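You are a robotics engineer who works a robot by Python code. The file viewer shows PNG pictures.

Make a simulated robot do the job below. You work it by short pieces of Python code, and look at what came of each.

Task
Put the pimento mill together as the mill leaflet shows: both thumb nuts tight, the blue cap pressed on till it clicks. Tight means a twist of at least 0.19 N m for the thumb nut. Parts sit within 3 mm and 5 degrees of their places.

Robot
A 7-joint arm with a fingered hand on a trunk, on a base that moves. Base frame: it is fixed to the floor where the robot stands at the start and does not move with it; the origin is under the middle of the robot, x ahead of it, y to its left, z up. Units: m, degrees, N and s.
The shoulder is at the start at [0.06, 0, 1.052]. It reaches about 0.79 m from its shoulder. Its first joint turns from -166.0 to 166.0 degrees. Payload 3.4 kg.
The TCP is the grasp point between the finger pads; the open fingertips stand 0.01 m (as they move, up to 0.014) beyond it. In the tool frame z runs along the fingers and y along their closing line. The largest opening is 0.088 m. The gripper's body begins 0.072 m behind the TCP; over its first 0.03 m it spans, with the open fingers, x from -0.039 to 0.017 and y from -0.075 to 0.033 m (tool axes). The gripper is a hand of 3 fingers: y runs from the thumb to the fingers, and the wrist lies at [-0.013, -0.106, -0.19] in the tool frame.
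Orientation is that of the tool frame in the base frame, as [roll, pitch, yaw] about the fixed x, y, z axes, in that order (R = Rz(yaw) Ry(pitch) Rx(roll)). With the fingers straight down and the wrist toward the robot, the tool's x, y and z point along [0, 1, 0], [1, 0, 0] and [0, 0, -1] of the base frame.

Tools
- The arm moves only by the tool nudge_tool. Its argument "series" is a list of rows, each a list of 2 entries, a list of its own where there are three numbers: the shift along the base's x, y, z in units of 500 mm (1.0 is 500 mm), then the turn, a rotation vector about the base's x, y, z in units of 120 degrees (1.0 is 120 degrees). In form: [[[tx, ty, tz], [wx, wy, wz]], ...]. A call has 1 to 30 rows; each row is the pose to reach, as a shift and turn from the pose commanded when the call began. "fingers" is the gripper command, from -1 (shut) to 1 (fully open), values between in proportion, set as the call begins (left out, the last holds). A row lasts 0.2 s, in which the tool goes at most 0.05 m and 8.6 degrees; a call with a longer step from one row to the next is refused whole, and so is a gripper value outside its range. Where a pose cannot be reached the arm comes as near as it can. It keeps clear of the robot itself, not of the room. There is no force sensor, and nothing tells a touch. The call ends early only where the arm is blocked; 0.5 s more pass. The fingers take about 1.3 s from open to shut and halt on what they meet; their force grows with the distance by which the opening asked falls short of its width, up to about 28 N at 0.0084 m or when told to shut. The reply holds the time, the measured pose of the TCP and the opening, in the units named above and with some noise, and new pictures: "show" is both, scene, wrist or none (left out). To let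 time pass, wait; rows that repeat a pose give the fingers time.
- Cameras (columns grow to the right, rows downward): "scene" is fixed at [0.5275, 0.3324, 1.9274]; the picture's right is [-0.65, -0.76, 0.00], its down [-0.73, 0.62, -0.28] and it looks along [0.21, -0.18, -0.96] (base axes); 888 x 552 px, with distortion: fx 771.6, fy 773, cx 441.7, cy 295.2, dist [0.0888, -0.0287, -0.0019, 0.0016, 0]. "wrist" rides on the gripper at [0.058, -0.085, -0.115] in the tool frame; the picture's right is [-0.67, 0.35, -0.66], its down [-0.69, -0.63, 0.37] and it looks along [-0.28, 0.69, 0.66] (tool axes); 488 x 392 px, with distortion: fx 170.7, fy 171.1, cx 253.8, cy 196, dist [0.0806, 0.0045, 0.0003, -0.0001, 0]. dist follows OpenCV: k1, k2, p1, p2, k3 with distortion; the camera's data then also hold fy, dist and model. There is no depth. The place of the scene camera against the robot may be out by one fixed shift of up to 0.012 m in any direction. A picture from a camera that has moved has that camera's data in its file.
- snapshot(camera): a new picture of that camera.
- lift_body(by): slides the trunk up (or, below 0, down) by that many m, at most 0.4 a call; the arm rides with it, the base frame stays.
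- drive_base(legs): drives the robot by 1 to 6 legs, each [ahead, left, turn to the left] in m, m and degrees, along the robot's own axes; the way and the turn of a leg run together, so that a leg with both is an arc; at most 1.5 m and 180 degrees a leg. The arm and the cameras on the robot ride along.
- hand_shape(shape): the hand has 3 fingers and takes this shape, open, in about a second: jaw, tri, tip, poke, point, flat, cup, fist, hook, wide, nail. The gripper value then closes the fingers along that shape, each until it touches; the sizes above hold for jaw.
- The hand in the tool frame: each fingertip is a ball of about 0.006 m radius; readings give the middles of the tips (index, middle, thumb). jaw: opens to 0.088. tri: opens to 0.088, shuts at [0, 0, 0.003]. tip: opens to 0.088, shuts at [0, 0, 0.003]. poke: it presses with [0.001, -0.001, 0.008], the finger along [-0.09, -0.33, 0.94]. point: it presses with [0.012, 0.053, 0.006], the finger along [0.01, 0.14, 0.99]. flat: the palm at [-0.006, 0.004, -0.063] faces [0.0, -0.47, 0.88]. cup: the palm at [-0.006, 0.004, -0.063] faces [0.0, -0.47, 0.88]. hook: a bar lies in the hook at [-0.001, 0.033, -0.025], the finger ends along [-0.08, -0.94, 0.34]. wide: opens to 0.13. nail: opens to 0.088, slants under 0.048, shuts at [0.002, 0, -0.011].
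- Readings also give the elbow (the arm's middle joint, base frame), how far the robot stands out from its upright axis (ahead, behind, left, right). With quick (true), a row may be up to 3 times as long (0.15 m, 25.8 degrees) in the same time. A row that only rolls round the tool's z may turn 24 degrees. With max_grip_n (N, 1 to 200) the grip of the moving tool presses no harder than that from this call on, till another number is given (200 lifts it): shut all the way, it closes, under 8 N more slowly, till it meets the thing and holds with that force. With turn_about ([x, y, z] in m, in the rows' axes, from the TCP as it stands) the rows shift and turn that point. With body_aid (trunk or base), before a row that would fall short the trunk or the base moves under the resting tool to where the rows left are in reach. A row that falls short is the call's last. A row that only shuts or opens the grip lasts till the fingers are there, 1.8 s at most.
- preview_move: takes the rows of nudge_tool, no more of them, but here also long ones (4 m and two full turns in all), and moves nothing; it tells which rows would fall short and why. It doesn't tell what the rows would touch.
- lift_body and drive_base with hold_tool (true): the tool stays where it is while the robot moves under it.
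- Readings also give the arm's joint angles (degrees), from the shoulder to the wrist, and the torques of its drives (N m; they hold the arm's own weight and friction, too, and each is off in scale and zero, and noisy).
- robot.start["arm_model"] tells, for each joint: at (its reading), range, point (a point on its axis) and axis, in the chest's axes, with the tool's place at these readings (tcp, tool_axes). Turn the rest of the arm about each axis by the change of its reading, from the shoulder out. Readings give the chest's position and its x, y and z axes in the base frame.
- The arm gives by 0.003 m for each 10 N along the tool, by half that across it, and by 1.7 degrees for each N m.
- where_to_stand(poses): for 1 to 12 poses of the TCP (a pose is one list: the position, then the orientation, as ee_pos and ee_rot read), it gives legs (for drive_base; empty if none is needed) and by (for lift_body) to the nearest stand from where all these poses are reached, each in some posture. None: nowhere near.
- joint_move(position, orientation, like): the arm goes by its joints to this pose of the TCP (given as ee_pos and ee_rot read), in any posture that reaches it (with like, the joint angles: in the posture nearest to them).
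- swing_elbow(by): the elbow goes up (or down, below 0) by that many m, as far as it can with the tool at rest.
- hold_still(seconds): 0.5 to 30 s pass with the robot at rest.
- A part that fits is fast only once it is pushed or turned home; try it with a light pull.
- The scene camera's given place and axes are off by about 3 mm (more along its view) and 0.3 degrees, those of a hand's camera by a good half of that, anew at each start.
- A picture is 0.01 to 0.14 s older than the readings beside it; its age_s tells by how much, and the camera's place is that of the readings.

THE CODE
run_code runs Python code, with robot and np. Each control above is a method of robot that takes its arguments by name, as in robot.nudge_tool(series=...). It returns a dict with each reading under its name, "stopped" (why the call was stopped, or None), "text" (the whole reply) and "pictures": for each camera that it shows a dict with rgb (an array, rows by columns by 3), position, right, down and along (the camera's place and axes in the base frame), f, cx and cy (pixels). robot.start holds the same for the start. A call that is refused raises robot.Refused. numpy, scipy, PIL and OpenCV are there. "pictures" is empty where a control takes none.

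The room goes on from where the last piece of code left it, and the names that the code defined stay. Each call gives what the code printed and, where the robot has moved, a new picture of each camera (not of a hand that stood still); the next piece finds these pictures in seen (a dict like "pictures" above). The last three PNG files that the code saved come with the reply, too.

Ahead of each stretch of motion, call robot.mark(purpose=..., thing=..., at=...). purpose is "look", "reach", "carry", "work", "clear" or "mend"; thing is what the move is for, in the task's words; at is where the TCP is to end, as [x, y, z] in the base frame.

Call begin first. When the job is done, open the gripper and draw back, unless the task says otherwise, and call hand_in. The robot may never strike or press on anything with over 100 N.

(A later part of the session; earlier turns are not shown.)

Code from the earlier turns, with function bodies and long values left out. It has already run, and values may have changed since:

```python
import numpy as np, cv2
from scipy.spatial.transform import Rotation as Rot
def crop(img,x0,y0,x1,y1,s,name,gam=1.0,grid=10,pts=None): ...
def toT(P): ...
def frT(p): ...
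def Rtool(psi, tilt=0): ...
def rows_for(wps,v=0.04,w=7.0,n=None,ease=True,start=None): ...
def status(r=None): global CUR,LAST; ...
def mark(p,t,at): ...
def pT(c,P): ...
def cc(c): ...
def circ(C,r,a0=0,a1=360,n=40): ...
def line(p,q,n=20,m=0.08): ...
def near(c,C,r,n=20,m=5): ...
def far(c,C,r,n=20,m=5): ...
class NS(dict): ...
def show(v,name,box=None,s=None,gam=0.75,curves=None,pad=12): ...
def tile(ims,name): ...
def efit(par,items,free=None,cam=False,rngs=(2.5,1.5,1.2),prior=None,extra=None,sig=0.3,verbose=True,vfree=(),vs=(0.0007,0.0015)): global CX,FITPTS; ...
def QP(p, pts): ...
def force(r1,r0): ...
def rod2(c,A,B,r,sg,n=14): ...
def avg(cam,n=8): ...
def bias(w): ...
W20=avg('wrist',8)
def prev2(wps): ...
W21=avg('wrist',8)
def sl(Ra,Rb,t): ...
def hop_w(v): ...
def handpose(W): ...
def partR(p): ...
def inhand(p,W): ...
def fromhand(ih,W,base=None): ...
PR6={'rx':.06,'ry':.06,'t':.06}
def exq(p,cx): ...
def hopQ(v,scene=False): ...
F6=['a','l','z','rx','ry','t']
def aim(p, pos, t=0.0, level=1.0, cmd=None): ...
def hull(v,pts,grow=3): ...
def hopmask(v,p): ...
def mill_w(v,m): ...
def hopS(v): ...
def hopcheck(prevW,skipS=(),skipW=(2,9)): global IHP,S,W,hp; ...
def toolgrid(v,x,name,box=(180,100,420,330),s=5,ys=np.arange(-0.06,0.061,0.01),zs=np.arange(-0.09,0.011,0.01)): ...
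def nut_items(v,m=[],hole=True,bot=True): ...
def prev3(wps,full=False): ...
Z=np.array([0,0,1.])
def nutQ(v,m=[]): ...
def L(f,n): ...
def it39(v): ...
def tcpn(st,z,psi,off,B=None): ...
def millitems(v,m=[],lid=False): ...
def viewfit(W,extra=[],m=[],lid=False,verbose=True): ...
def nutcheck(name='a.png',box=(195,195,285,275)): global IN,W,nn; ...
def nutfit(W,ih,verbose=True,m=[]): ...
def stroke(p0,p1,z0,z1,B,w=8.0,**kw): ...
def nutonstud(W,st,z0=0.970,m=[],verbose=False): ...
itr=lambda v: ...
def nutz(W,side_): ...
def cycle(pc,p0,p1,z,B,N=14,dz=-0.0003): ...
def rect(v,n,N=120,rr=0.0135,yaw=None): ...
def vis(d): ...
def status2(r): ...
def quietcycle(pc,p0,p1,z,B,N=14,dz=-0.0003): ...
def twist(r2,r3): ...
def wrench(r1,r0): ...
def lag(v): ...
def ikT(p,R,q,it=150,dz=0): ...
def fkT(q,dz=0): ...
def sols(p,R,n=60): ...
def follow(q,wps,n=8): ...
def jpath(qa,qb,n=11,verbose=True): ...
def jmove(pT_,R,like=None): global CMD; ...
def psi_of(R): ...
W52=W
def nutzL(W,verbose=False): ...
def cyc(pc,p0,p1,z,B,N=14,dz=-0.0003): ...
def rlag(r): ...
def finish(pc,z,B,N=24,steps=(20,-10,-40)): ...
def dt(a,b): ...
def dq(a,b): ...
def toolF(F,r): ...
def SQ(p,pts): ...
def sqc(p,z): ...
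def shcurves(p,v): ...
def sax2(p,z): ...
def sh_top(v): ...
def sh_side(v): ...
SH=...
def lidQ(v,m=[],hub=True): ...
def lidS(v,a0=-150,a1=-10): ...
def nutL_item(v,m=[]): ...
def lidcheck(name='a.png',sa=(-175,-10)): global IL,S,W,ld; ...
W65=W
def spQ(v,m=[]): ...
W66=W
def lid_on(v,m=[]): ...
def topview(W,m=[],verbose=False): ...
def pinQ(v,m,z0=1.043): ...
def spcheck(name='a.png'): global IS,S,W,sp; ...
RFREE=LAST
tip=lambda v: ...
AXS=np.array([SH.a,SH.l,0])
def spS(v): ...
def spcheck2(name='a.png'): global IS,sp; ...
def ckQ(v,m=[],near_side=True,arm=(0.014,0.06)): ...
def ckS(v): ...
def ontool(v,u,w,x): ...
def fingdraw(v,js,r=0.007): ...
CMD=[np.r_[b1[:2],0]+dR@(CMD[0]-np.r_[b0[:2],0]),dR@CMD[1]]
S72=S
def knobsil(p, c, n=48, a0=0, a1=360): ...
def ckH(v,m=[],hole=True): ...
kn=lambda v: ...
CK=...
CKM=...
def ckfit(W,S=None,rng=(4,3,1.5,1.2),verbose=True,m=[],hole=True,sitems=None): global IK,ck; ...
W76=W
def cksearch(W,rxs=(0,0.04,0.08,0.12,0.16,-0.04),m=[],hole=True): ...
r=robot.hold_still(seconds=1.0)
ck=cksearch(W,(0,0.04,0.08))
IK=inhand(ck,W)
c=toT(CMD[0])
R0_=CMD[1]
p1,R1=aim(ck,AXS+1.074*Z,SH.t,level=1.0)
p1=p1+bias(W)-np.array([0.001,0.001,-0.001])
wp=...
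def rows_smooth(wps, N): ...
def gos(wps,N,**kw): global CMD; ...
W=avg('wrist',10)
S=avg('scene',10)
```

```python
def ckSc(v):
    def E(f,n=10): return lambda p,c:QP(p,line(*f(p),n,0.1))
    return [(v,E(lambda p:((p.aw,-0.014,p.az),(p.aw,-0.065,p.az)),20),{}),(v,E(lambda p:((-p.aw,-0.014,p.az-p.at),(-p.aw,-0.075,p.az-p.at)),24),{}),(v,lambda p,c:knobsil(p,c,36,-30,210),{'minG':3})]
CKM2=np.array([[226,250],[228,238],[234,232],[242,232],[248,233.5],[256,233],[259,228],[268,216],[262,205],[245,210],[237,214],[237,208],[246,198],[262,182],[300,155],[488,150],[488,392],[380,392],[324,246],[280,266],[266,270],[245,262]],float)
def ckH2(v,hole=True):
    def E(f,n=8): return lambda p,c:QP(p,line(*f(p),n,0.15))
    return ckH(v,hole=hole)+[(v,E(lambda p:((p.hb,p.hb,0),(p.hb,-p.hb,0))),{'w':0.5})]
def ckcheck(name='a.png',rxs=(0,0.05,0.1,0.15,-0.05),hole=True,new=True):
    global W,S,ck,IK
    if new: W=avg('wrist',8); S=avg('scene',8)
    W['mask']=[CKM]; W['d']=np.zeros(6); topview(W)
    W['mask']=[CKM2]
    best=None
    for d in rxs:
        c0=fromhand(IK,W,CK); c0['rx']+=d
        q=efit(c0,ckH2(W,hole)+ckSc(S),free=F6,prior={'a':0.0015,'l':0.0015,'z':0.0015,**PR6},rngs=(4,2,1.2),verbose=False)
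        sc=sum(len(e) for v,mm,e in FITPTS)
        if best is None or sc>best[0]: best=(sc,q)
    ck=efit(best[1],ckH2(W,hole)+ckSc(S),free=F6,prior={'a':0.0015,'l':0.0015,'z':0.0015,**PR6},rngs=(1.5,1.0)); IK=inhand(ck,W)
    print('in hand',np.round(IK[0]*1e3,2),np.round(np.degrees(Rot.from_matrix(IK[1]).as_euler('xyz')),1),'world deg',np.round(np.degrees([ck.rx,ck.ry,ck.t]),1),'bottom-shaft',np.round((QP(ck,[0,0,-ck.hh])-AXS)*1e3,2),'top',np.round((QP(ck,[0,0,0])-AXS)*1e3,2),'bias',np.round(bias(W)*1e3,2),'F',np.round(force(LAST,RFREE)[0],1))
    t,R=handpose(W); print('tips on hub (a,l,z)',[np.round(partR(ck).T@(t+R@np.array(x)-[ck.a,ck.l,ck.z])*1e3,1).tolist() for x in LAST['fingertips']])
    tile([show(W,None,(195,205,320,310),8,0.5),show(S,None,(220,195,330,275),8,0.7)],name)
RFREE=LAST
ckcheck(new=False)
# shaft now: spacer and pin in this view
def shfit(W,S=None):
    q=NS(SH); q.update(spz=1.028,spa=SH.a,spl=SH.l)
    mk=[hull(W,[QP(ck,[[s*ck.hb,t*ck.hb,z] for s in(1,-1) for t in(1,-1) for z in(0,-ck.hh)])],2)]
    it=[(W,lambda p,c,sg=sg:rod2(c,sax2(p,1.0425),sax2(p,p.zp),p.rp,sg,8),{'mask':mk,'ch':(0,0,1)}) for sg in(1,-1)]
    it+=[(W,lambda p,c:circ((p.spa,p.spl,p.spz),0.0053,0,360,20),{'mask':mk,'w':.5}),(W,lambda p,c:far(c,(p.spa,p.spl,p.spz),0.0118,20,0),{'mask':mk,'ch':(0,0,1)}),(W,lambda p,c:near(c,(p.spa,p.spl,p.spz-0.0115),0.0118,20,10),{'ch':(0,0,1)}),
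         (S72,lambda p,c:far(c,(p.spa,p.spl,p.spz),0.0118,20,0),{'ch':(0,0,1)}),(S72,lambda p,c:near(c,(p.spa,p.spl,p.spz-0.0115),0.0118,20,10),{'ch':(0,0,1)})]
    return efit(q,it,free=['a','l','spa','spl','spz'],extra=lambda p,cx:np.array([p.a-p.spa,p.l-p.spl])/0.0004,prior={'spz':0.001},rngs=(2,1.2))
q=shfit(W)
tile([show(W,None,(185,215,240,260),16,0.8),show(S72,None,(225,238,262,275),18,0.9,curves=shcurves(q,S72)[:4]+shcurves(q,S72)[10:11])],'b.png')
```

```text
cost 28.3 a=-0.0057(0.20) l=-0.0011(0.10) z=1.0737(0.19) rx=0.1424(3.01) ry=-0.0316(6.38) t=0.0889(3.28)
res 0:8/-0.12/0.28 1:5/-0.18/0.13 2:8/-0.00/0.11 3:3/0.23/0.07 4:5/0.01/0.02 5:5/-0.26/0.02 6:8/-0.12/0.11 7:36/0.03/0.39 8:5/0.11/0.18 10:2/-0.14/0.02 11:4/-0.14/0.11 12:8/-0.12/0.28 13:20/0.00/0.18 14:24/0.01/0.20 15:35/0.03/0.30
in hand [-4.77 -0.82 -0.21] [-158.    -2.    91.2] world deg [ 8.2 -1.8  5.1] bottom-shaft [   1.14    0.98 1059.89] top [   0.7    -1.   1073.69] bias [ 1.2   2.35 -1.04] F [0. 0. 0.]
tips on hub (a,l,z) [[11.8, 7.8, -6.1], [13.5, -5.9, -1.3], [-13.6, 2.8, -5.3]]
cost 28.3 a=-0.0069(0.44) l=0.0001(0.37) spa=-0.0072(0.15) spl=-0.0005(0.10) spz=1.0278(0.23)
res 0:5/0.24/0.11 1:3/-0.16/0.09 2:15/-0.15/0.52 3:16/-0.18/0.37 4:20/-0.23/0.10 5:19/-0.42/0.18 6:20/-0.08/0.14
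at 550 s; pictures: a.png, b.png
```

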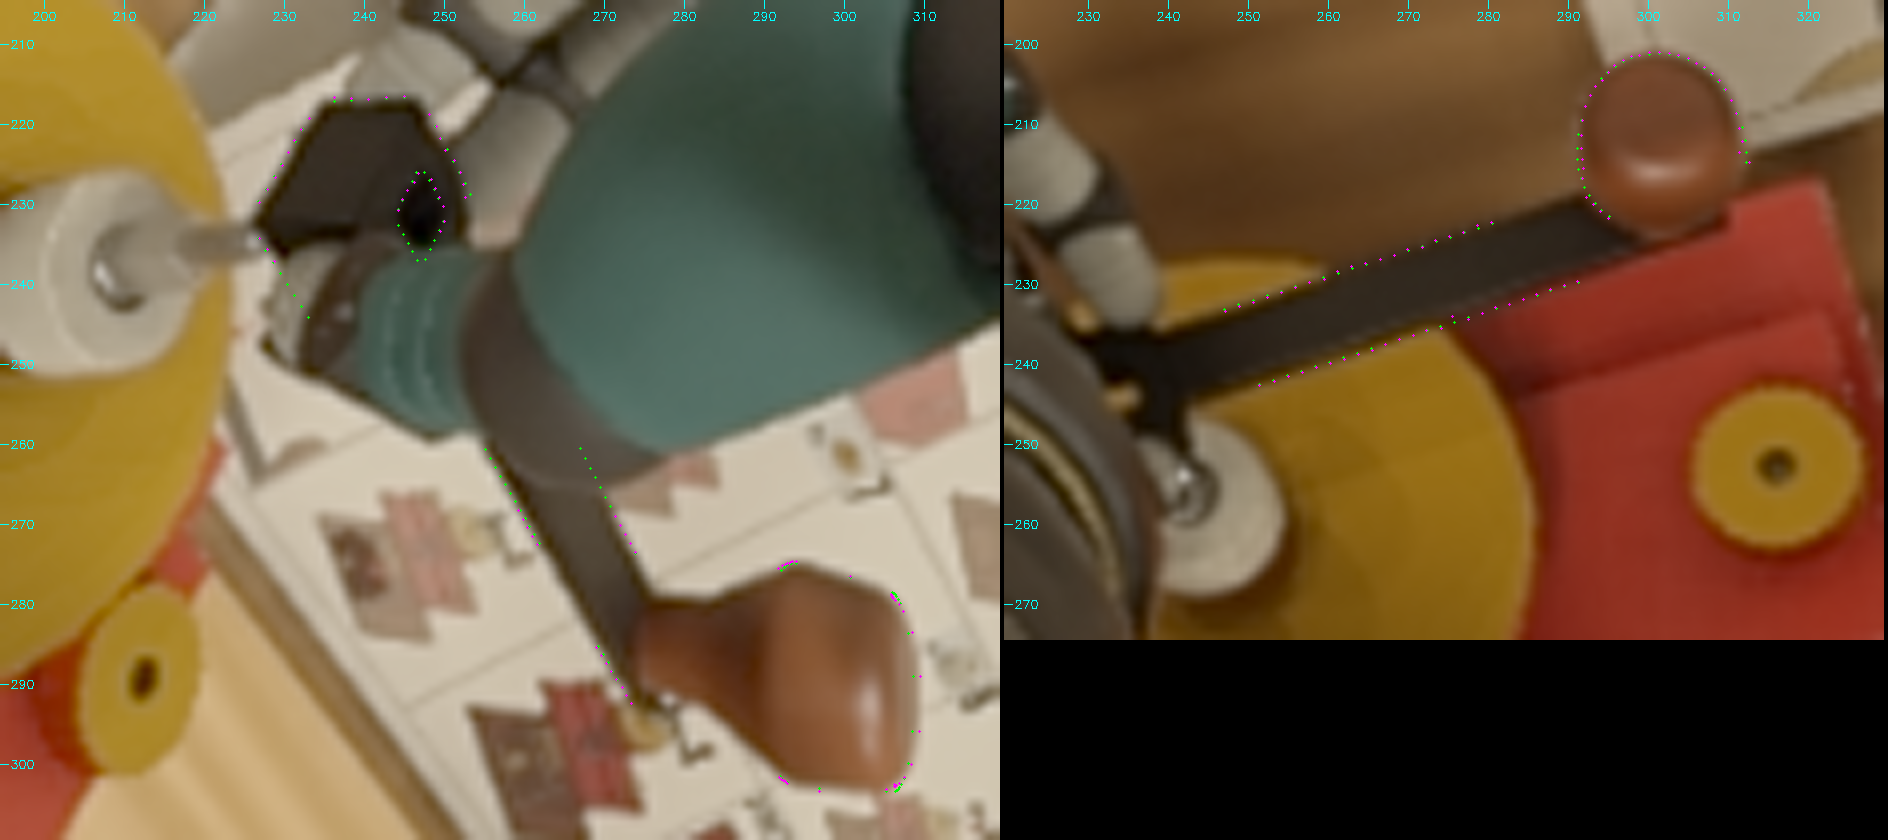

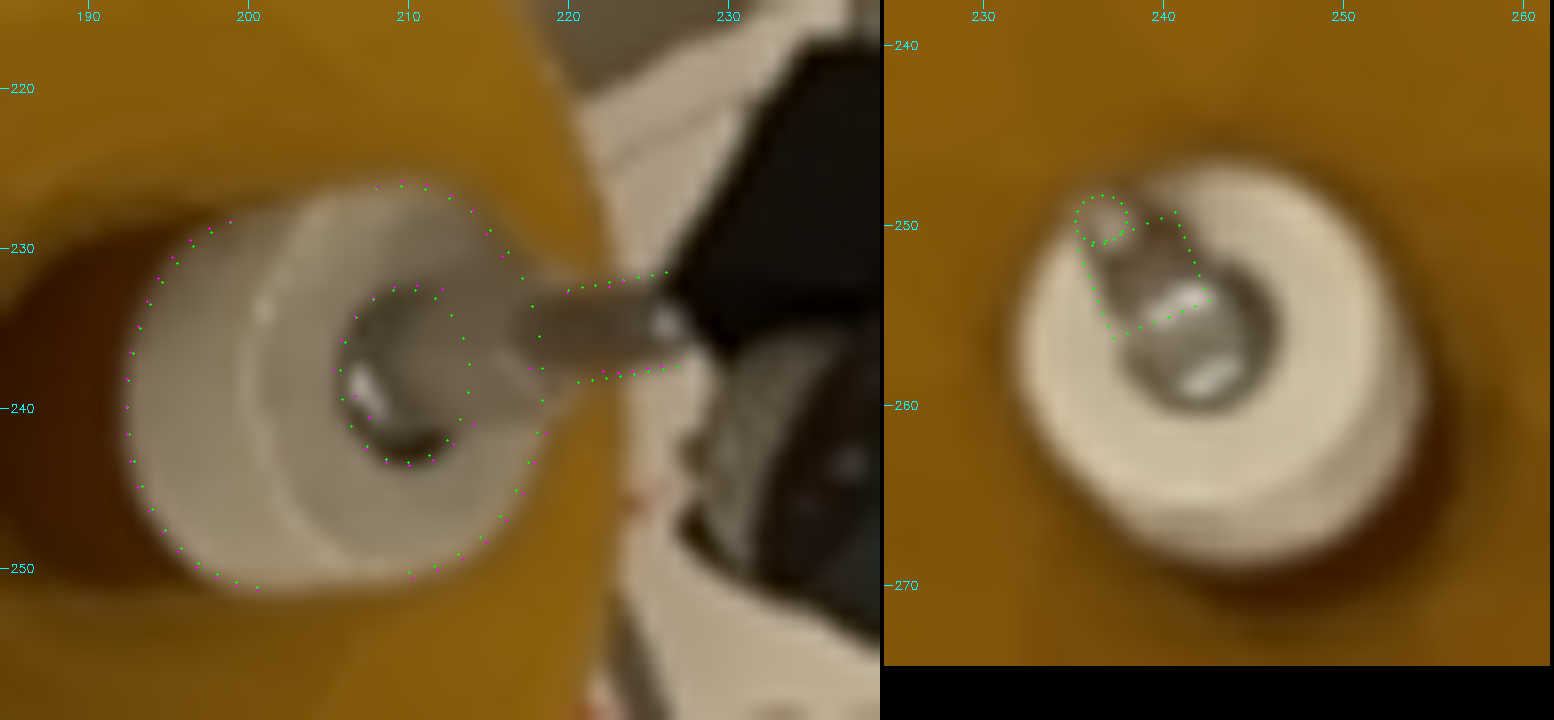

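```python
import inspect
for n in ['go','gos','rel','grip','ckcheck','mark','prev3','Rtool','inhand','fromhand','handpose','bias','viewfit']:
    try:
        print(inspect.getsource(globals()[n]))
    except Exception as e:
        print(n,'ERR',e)
ckcheck('c78.png')
```

```text
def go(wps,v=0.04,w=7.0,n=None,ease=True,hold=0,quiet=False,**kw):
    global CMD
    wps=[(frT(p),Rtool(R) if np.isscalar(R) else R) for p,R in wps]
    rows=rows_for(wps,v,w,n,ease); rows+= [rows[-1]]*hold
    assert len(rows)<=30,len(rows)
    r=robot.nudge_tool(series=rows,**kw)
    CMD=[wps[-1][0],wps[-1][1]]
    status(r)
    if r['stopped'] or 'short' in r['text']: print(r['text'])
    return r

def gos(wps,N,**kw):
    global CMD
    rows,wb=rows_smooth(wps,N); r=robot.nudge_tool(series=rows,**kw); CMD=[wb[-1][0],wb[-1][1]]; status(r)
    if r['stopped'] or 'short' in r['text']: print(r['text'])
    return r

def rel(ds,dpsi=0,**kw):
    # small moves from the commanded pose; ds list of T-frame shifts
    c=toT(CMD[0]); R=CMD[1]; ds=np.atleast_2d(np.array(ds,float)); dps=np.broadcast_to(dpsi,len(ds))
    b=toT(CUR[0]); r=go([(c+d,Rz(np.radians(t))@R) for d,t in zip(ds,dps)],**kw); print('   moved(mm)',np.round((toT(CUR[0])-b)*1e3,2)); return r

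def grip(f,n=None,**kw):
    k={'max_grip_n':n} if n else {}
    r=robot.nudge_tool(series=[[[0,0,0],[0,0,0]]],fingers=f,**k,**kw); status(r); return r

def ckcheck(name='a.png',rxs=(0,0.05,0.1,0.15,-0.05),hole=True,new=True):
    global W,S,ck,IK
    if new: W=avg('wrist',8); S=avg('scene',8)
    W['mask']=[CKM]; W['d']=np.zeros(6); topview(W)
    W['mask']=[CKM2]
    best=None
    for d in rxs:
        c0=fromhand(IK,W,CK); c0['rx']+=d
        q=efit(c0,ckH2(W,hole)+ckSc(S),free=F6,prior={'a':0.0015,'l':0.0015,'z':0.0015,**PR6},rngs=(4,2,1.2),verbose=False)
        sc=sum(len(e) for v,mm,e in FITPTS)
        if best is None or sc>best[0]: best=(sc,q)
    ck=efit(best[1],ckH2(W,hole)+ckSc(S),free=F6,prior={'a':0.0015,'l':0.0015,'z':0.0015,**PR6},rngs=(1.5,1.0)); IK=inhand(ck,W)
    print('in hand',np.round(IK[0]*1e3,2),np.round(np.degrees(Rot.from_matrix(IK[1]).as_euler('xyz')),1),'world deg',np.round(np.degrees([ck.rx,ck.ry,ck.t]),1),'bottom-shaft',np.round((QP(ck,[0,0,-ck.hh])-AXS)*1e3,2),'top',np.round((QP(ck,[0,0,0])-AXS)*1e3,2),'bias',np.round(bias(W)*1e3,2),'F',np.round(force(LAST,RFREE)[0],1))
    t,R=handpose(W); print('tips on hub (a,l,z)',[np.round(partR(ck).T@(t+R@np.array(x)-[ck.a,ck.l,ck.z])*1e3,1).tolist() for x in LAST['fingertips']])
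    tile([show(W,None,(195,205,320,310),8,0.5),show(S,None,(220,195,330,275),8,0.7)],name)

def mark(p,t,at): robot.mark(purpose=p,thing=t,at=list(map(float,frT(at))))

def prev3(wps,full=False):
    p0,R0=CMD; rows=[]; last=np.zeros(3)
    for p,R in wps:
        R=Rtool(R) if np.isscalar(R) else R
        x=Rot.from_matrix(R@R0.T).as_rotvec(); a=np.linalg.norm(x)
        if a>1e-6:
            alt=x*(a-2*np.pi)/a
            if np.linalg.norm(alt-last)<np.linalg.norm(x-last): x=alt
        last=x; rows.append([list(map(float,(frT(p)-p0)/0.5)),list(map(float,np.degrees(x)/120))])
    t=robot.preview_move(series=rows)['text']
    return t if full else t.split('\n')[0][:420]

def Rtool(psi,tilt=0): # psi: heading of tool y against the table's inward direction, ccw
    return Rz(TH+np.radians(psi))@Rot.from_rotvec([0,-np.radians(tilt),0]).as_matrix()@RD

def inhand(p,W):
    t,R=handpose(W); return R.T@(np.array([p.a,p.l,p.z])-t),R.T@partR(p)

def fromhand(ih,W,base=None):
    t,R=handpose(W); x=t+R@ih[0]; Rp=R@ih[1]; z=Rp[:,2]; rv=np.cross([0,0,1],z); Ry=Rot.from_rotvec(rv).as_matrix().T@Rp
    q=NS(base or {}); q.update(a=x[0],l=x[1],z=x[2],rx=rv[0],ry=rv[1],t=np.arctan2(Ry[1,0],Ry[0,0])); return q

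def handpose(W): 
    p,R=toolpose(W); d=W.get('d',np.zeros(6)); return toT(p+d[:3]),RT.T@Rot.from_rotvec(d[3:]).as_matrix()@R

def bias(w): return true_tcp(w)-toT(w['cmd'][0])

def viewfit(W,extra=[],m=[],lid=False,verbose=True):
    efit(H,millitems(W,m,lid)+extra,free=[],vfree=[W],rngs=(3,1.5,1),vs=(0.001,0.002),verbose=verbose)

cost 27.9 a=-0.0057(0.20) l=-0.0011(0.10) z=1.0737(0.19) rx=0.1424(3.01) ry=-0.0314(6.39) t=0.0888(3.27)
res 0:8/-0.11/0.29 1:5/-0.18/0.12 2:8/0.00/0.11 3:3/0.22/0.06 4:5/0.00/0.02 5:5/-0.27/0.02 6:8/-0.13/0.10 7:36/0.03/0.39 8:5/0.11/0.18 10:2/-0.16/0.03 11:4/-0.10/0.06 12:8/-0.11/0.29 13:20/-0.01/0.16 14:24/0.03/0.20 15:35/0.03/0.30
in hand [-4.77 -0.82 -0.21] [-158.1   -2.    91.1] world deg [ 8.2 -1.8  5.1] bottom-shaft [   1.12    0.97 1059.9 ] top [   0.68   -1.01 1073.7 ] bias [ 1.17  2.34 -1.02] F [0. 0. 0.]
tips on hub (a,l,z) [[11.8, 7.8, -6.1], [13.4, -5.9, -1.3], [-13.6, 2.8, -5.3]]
at 550 s; pictures: c78.png
```

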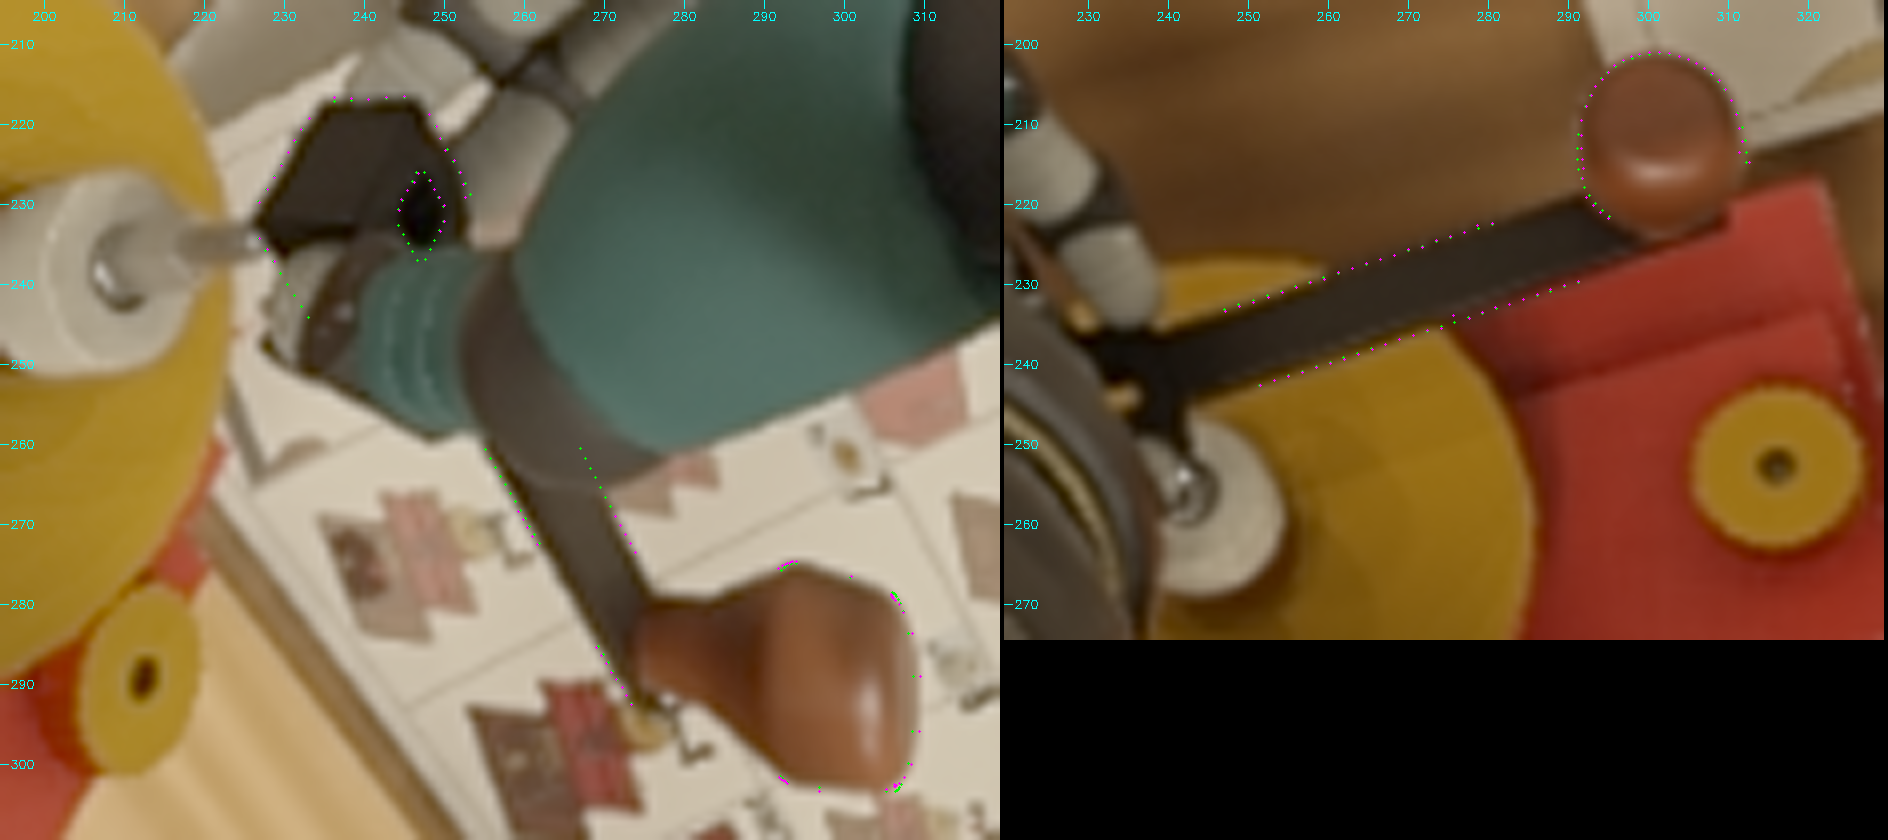

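```python
SH.a,SH.l=-0.0069,-0.0001; AXS=np.array([-0.0069,-0.0001,0])
w1=aim(ck,AXS+[0,0.0003,1.0705],SH.t,level=1.2)
w2=aim(ck,AXS+[0,0.0005,1.0605],SH.t,level=1.2)
print(w1[0],w2[0]); print(prev3([w1,w2]))
```

```text
[-0.0077  0.0024  1.0699] [-0.0077  0.0026  1.0599]
every row is in reach
at 550 s; pictures: scene, wrist
```

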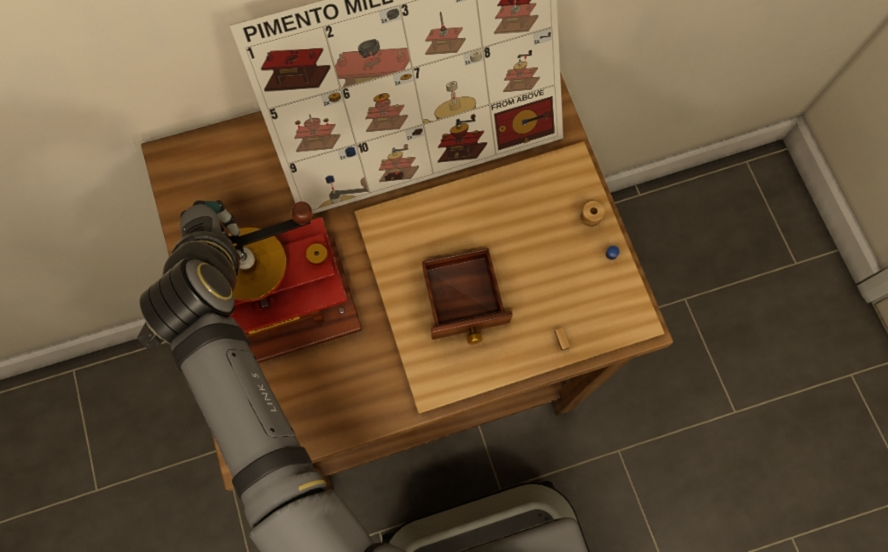

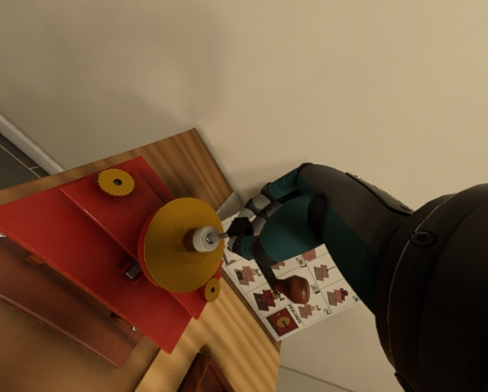

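```python
mark('carry','crank',w2[0]-[0,0,0.018])
gos([w1,w2],14)
ckcheck('c79.png')
```

```text
t 553.0 stop None T [-0.0072  0.0043  1.0577] psi 7.88 zax [ 0.0673 -0.392  -0.9175] err(mm) [ 0.56  1.69 -2.2 ] open 0.0132
   q [-61.3, 42.8, -52.1, 65.8, 2.6, 51.2, 11.1] tau [-0.74, -11.71, -3.5, -5.0, -0.3, -0.47, 0.03] tips [[0.0041, 0.0104, 0.0025], [-0.0088, 0.011, 0.0024], [0.0016, -0.0153, 0.0034]] trunk [-0.529, 0.061]
cost 27.8 a=-0.0076(0.20) l=0.0002(0.11) z=1.0602(0.18) rx=0.0288(3.16) ry=-0.0041(6.90) t=0.0824(3.73)
res 0:8/-0.07/0.36 1:5/-0.13/0.04 2:8/0.04/0.07 3:3/0.10/0.03 4:5/0.17/0.03 5:7/-0.46/0.06 6:8/-0.10/0.16 7:35/0.06/0.34 8:5/0.04/0.12 10:1/0.12/0.00 11:5/-0.01/0.14 12:8/-0.07/0.36 13:20/0.00/0.17 14:22/-0.02/0.14 15:33/-0.11/0.30
in hand [-4.61 -1.23 -0.23] [-155.    -1.8   92.7] world deg [ 1.7 -0.2  4.7] bottom-shaft [  -0.68    0.71 1046.29] top [  -0.74    0.31 1060.23] bias [ 0.77  1.86 -1.66] F [ 1.7  0.6 -1.5]
tips on hub (a,l,z) [[11.3, 7.4, -6.1], [12.5, -4.2, -0.5], [-14.2, 3.3, -6.0]]
at 553 s; pictures: scene, wrist, c79.png
```

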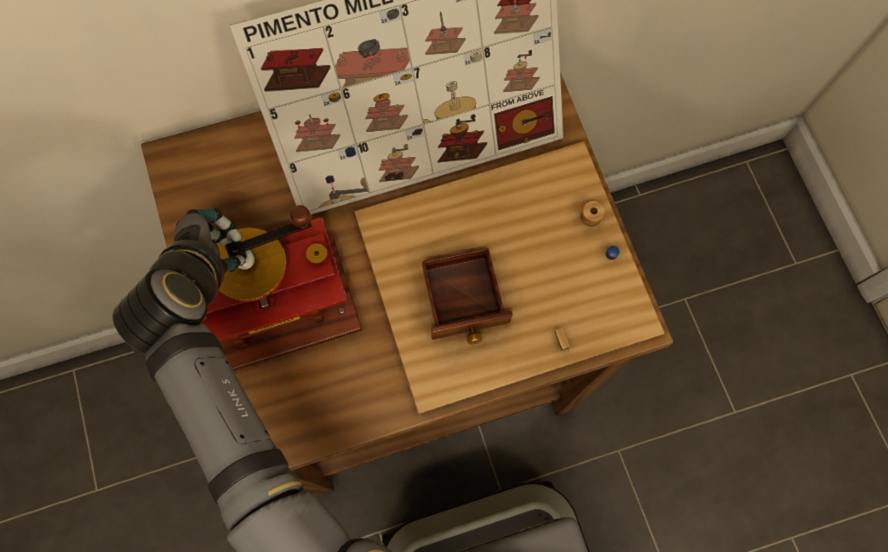

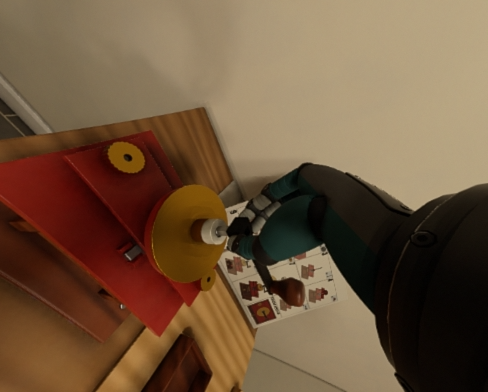

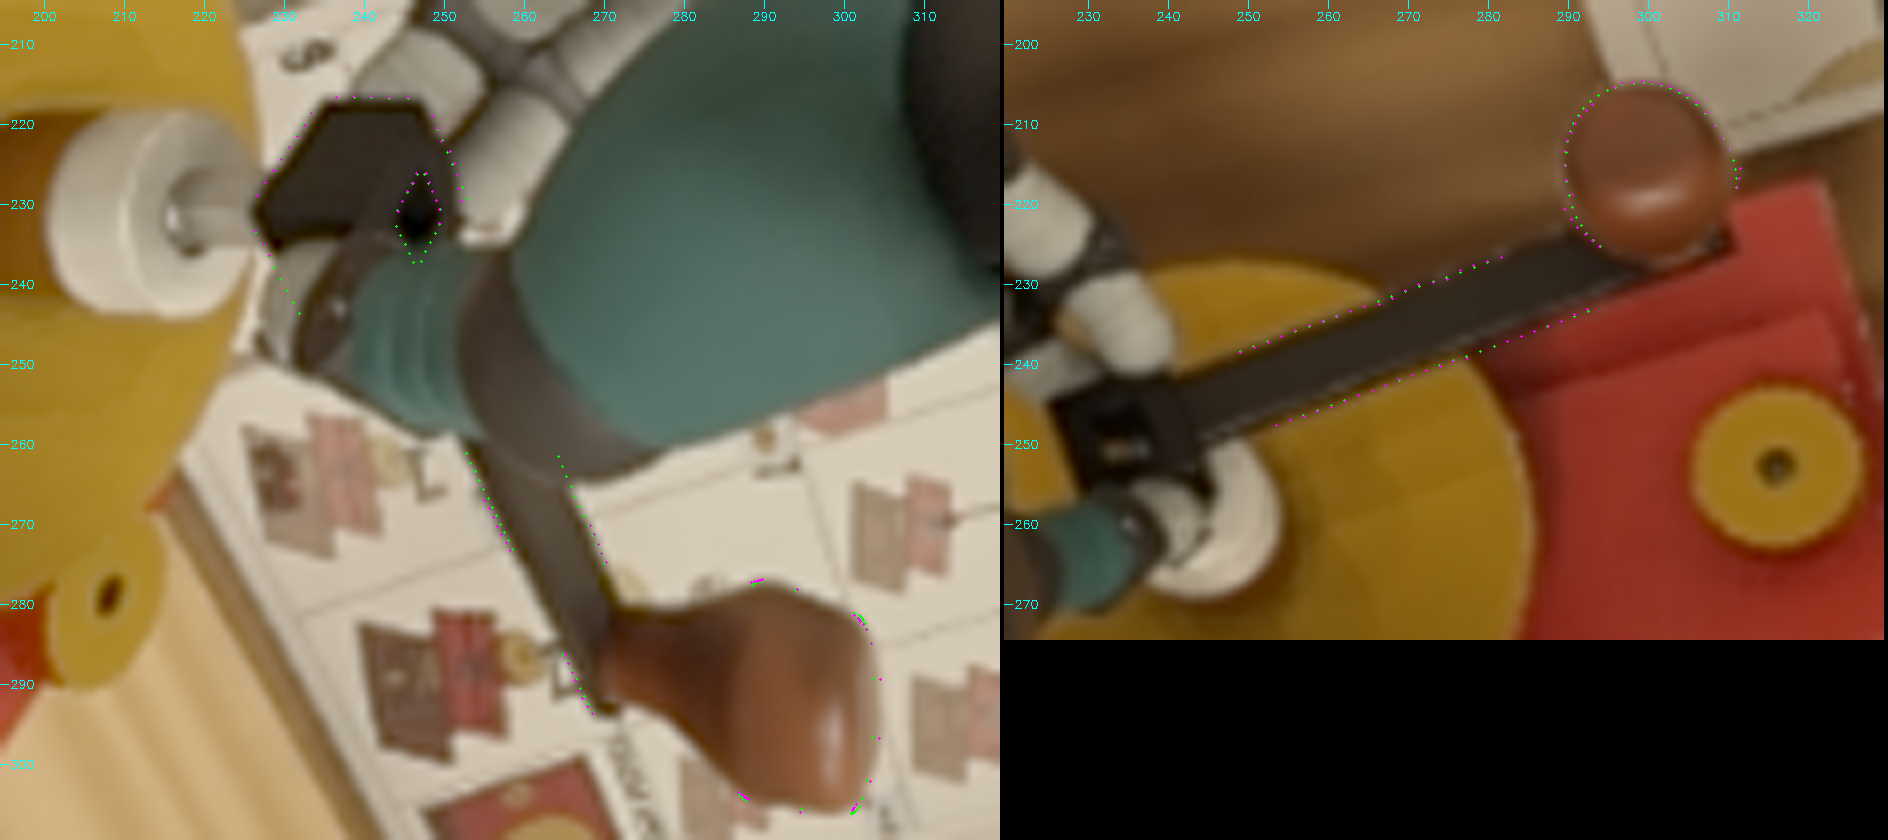

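```python
w1=aim(ck,AXS+[0,0,1.0575],SH.t,level=1.3)
w2=aim(ck,AXS+[0,0,1.0495],SH.t,level=1.3)
gos([w1,w2],10)
ckcheck('c80.png',rxs=(0,0.05,-0.05))
```

```text
t 555.3 stop None T [-0.0047  0.0037  1.048 ] psi 9.12 zax [ 0.0715 -0.4223 -0.9036] err(mm) [ 2.35  1.44 -1.06] open 0.0142
   q [-61.4, 43.9, -51.8, 66.5, 1.7, 50.0, 10.4] tau [0.02, -11.35, -3.08, -5.3, -0.21, -0.44, 0.0] tips [[0.0041, 0.0104, 0.0025], [-0.0083, 0.0114, 0.0027], [-0.0002, -0.0148, 0.0022]] trunk [-0.529, 0.061]
cost 21.9 a=-0.0065(0.20) l=-0.0002(0.10) z=1.0499(0.17) rx=0.0695(3.04) ry=0.0190(7.16) t=0.1263(3.63)
res 0:7/-0.13/0.24 1:5/-0.18/0.14 2:8/0.09/0.07 3:2/0.28/0.03 4:3/0.15/0.03 5:7/-0.38/0.06 6:6/0.01/0.17 7:34/0.10/0.29 8:3/0.10/0.24 10:1/0.41/0.00 11:5/-0.18/0.17 12:7/-0.13/0.24 13:20/-0.01/0.14 14:22/0.03/0.24 15:36/-0.07/0.28
in hand [-4.77 -1.47 -0.43] [-150.6   -1.6   91.4] world deg [4.  1.1 7.2] bottom-shaft [   0.17    0.83 1035.98] top [   0.44   -0.14 1049.89] bias [ 1.39  1.78 -1.57] F [-0.4  0.4 -0.6]
tips on hub (a,l,z) [[11.7, 6.7, -6.8], [13.0, -4.2, -0.8], [-13.4, 2.2, -4.7]]
at 555 s; pictures: scene, wrist, c80.png
```

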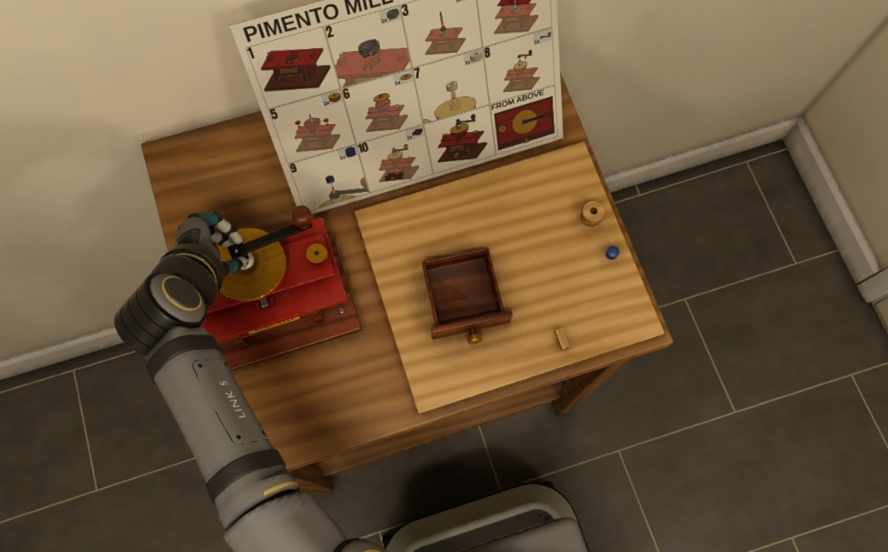

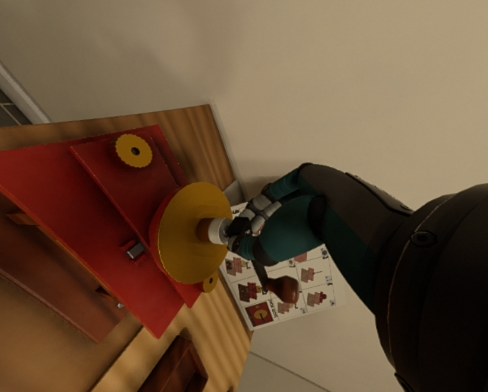

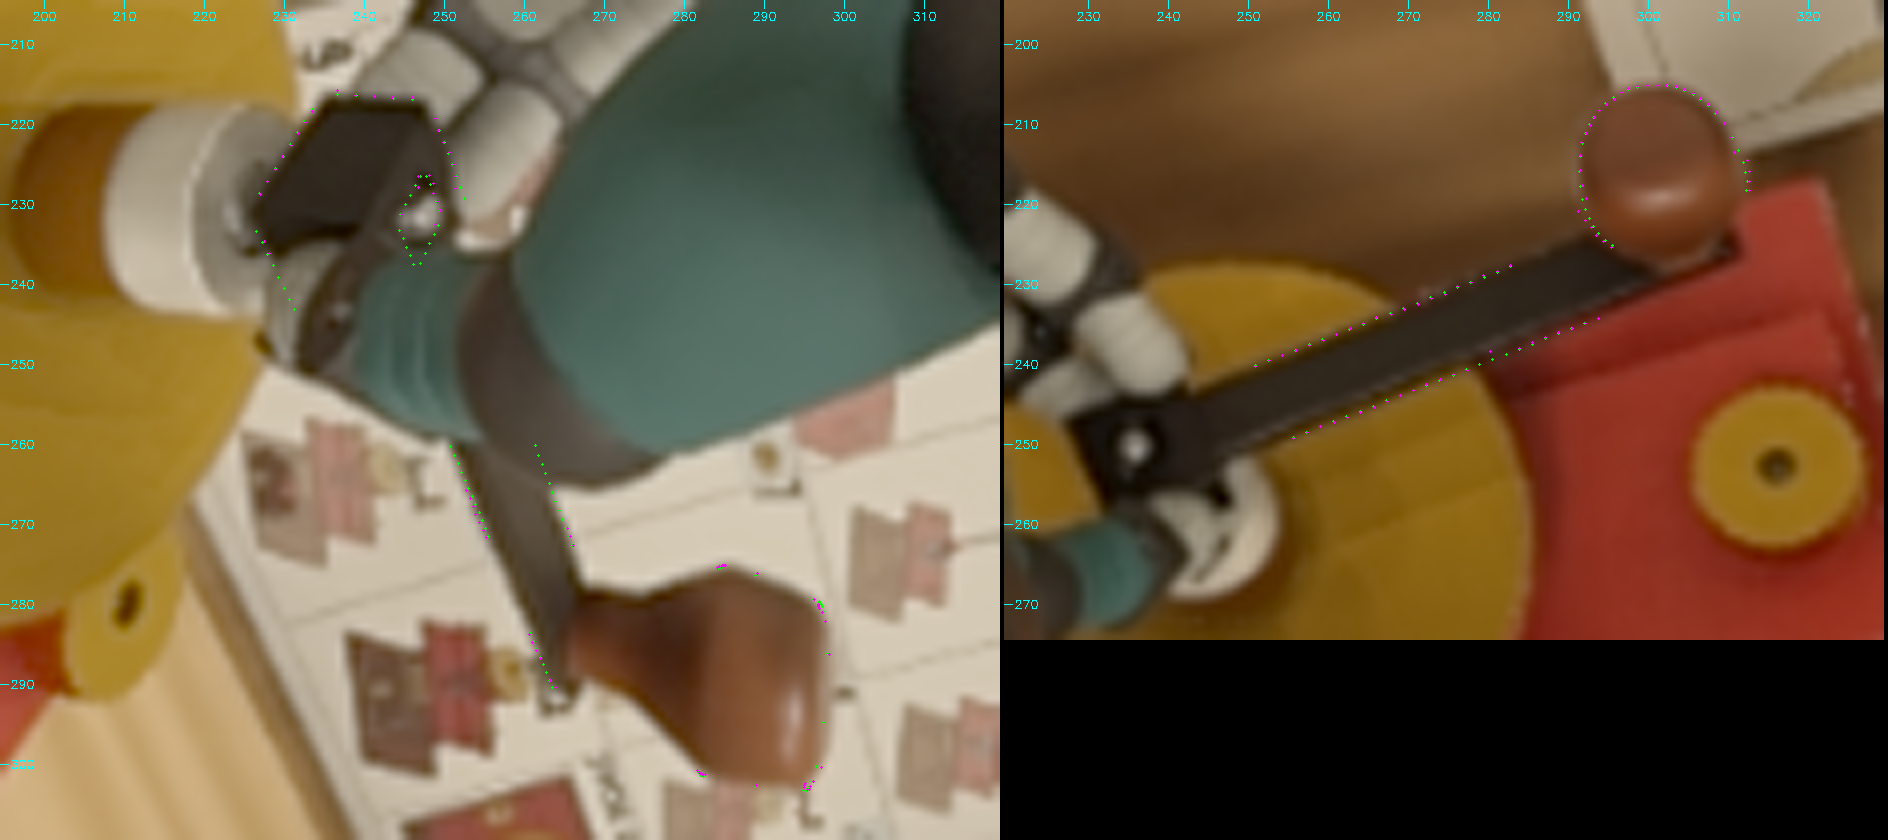

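```python
w1=aim(ck,AXS+[-0.0003,0,1.0428],np.radians(-5.5),level=0.6)
w2=aim(ck,AXS+[-0.0003,0,1.0420],np.radians(0.6),level=0.6)
print(prev3([w1,w2]))
gos([w1,w2],12)
ckcheck('c81.png',rxs=(0,0.05,-0.05),hole=False)
```

```text
every row is in reach
t 557.9 stop None T [-0.0048  0.004   1.0395] psi 2.07 zax [ 0.0235 -0.4699 -0.8824] err(mm) [ 2.72  1.52 -1.51] open 0.0138
   q [-61.1, 49.7, -53.7, 60.5, 0.4, 56.7, 17.6] tau [-0.82, -12.34, -3.18, -4.36, -0.29, -0.19, 0.02] tips [[0.0041, 0.0104, 0.0025], [-0.0083, 0.0114, 0.0027], [-0.0002, -0.0148, 0.0022]] trunk [-0.529, 0.061]
cost 26.6 a=-0.0071(0.20) l=0.0002(0.13) z=1.0422(0.20) rx=0.0426(2.98) ry=0.0039(7.47) t=0.0198(3.80)
res 0:8/0.05/0.25 1:5/-0.04/0.16 2:5/-0.10/0.56 3:2/-0.24/0.31 4:2/-0.05/0.09 5:6/-0.23/0.10 6:8/-0.33/0.12 7:35/0.08/0.23 8:8/0.05/0.25 9:20/0.06/0.12 10:21/-0.02/0.14 11:33/0.01/0.38
in hand [-4.94 -1.25 -0.13] [-149.6   -1.    90.5] world deg [2.4 0.2 1.1] bottom-shaft [  -0.23    0.94 1028.24] top [  -0.17    0.34 1042.17] bias [ 1.53  2.14 -1.29] F [ 4.5  1.3 -2.2]
tips on hub (a,l,z) [[11.6, 6.6, -6.7], [12.7, -4.1, -0.6], [-13.5, 2.7, -4.5]]
at 558 s; pictures: scene, wrist, c81.png
```

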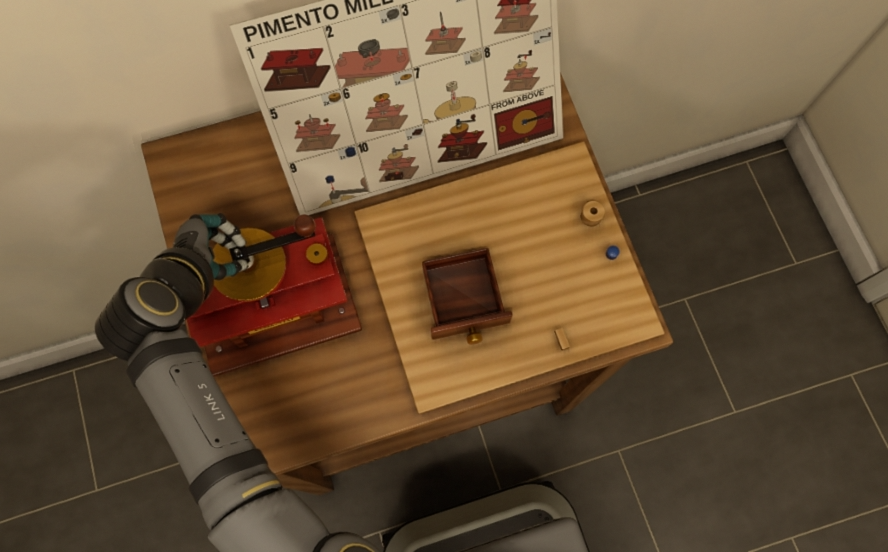

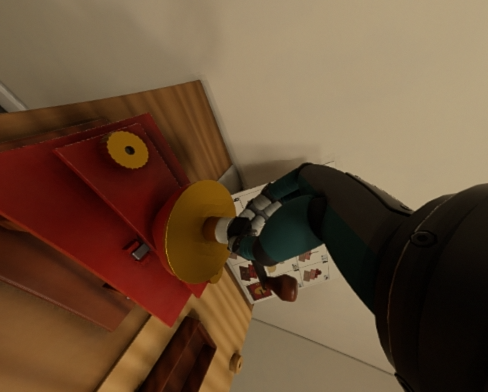

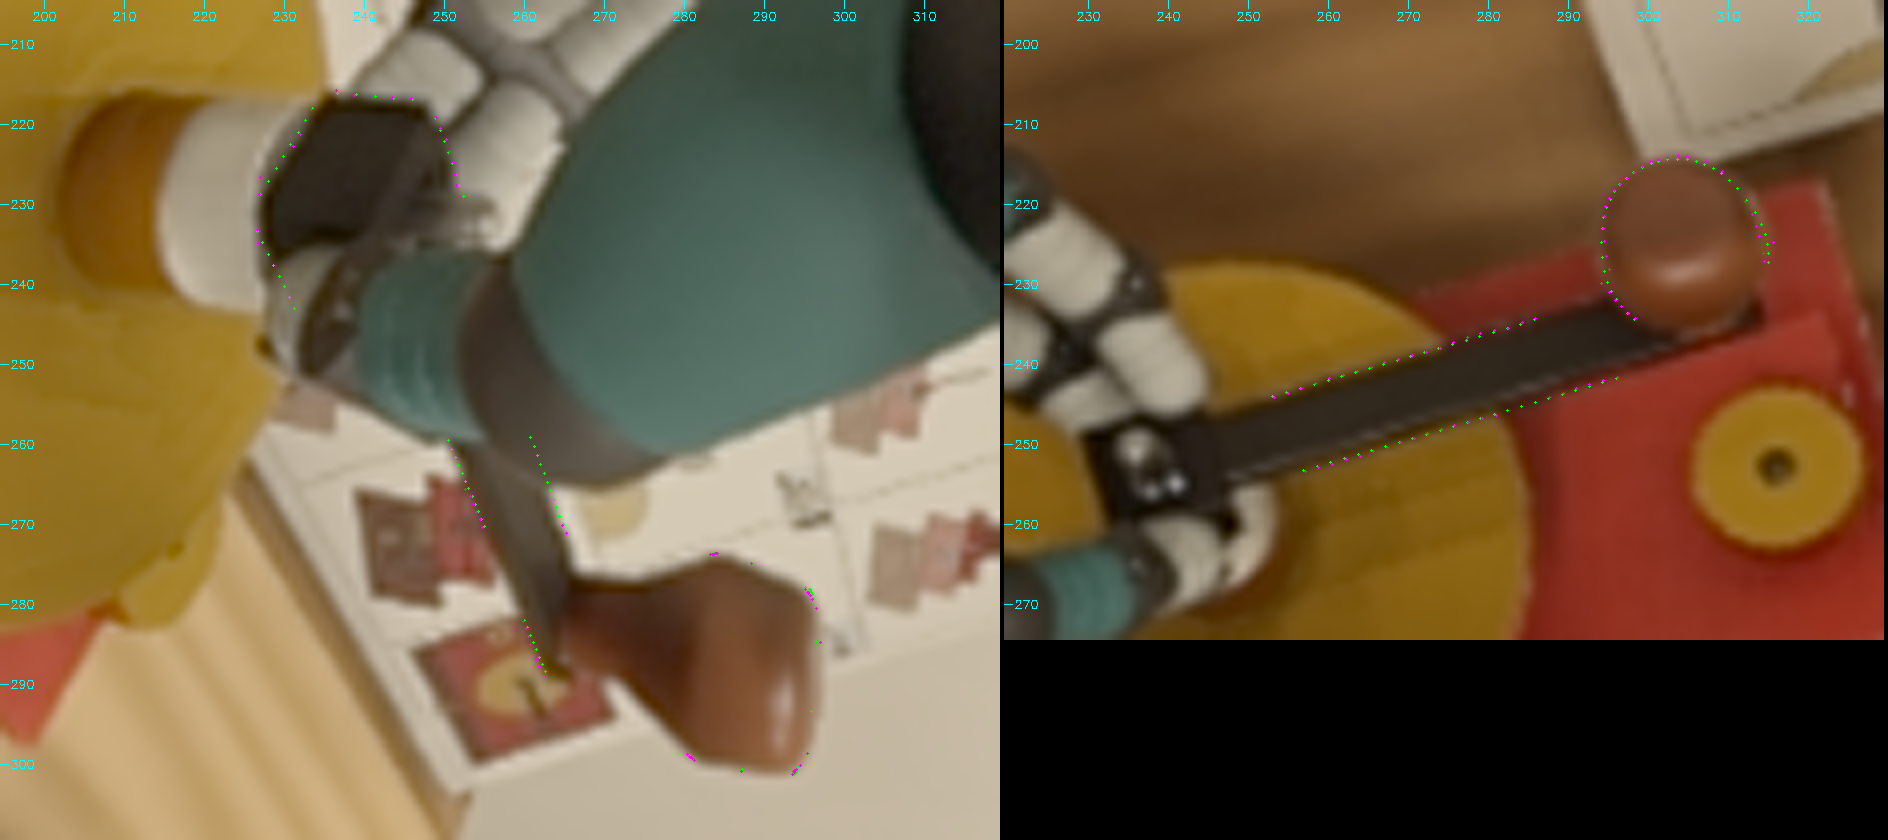

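```python
W81,S81=W,S
capP=np.array([-0.097,-0.490,0.858])
ims=[]
for nm in sorted([k for k in globals() if len(k)<5 and k[0]=='W' and k[1:].isdigit()],key=lambda k:int(k[1:])):
    v=globals()[nm]
    if not isinstance(v,dict) or 'rgb' not in v: continue
    try:
        uv=pT(cc(v),capP[None])[0]; d=np.linalg.norm(toT(np.array(v['position']))-capP)
        ok=(frT(capP)-np.array(v['position']))@np.array(v['along'])>0
        if ok and 10<uv[0]<478 and 10<uv[1]<382: print(nm,np.round(uv),round(d,3))
    except Exception as e: print(nm,e)
uv=pT(cc(S),capP[None])[0]; print(uv)
tile([crop(S,uv[0]-25,uv[1]-25,uv[0]+25,uv[1]+25,14,None,0.8),crop(S,295,140,375,210,10,None,0.9)],'c82.png')
```

```text
W1 [332. 339.] 0.838
W2 [322. 315.] 0.554
W3 [283. 264.] 0.272
W4 [313. 255.] 0.251
W5 [313. 255.] 0.251
W9 [158. 314.] 0.296
W10 [177. 313.] 0.248
W11 [177. 313.] 0.249
W13 [305. 341.] 0.295
W14 [331. 349.] 0.279
W15 [332. 349.] 0.277
W16 [308. 338.] 0.286
W17 [296. 337.] 0.304
W18 [332. 376.] 0.277
W19 [333. 377.] 0.278
W20 [409. 312.] 0.163
W21 [421. 322.] 0.173
W22 [348. 151.] 0.65
W23 [340. 141.] 0.634
W24 [336. 137.] 0.63
W25 [335. 136.] 0.627
W26 [334. 135.] 0.626
W27 [323. 146.] 0.64
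W37 [290. 126.] 0.436
W38 [301. 117.] 0.426
W39 [332. 274.] 0.569
W41 [340. 260.] 0.559
W43 [343. 268.] 0.558
W50 [237. 248.] 0.279
W51 [276. 239.] 0.221
W52 [291. 236.] 0.209
W54 [364. 265.] 0.716
W62 [333. 344.] 0.667
W65 [263. 261.] 0.199
W66 [280. 259.] 0.185
W70 [328. 338.] 0.666
W71 [325. 311.] 0.667
W72 [320. 261.] 0.343
W73 [341. 256.] 0.326
W74 [341. 256.] 0.327
W75 [334. 257.] 0.331
W76 [308. 259.] 0.347
[611.4632 252.9265]
at 558 s; pictures: c82.png
```

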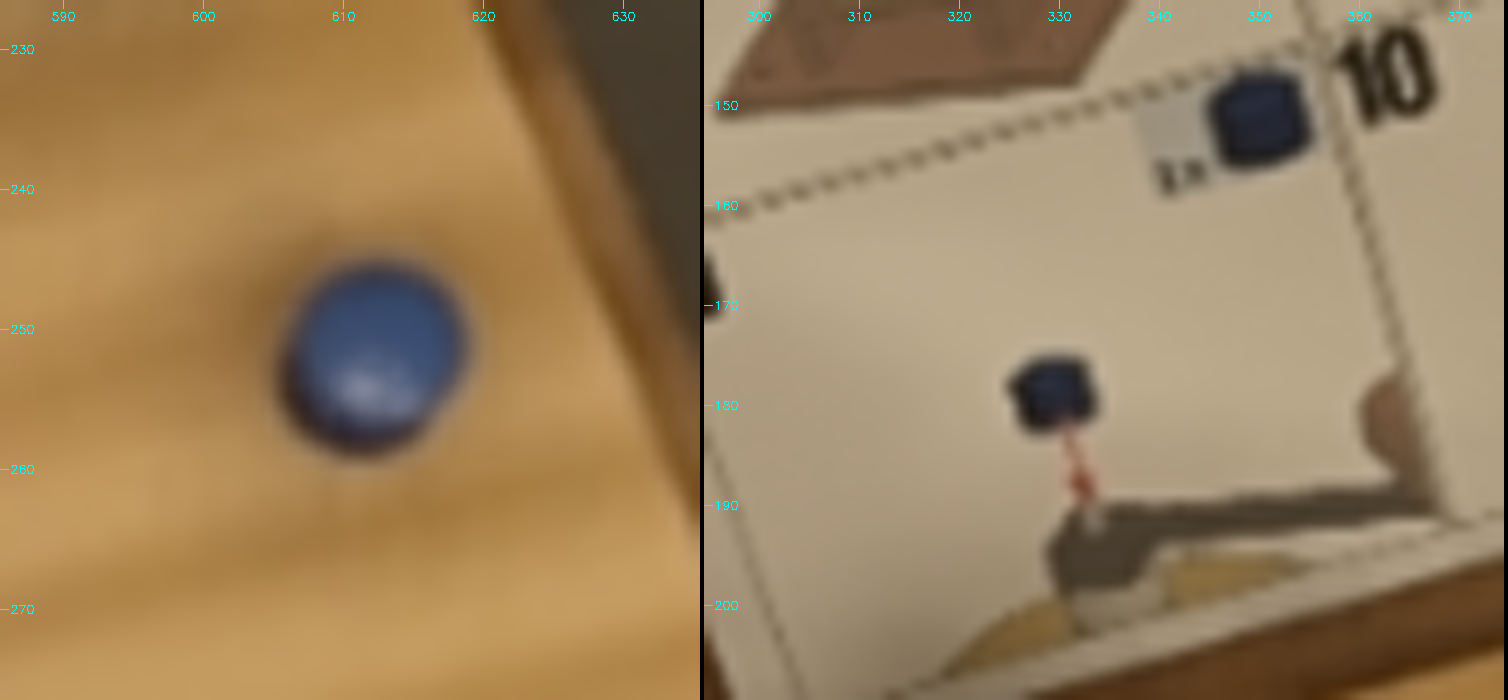

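```python
ims=[]
for v in [W20,W21,W65,W66,W52]:
    uv=pT(cc(v),capP[None])[0]; ims.append(crop(v,uv[0]-22,uv[1]-22,uv[0]+22,uv[1]+22,9,None,0.7))
    print(np.round(toT(np.array(v['position'])),3), np.round(v.get('d',np.zeros(6))*1e3,1))
tile(ims,'c83.png')
```

```text
[-0.173 -0.471  1.001] [0. 0. 0. 0. 0. 0.]
[-0.172 -0.47   1.013] [0. 0. 0. 0. 0. 0.]
[-0.163 -0.365  0.999] [0. 0. 0. 0. 0. 0.]
[-0.163 -0.364  0.976] [0. 0. 0. 0. 0. 0.]
[-0.241 -0.396  0.978] [-0.7  0.1  0.1  0.1  0.1  1. ]
at 558 s; pictures: c83.png
```

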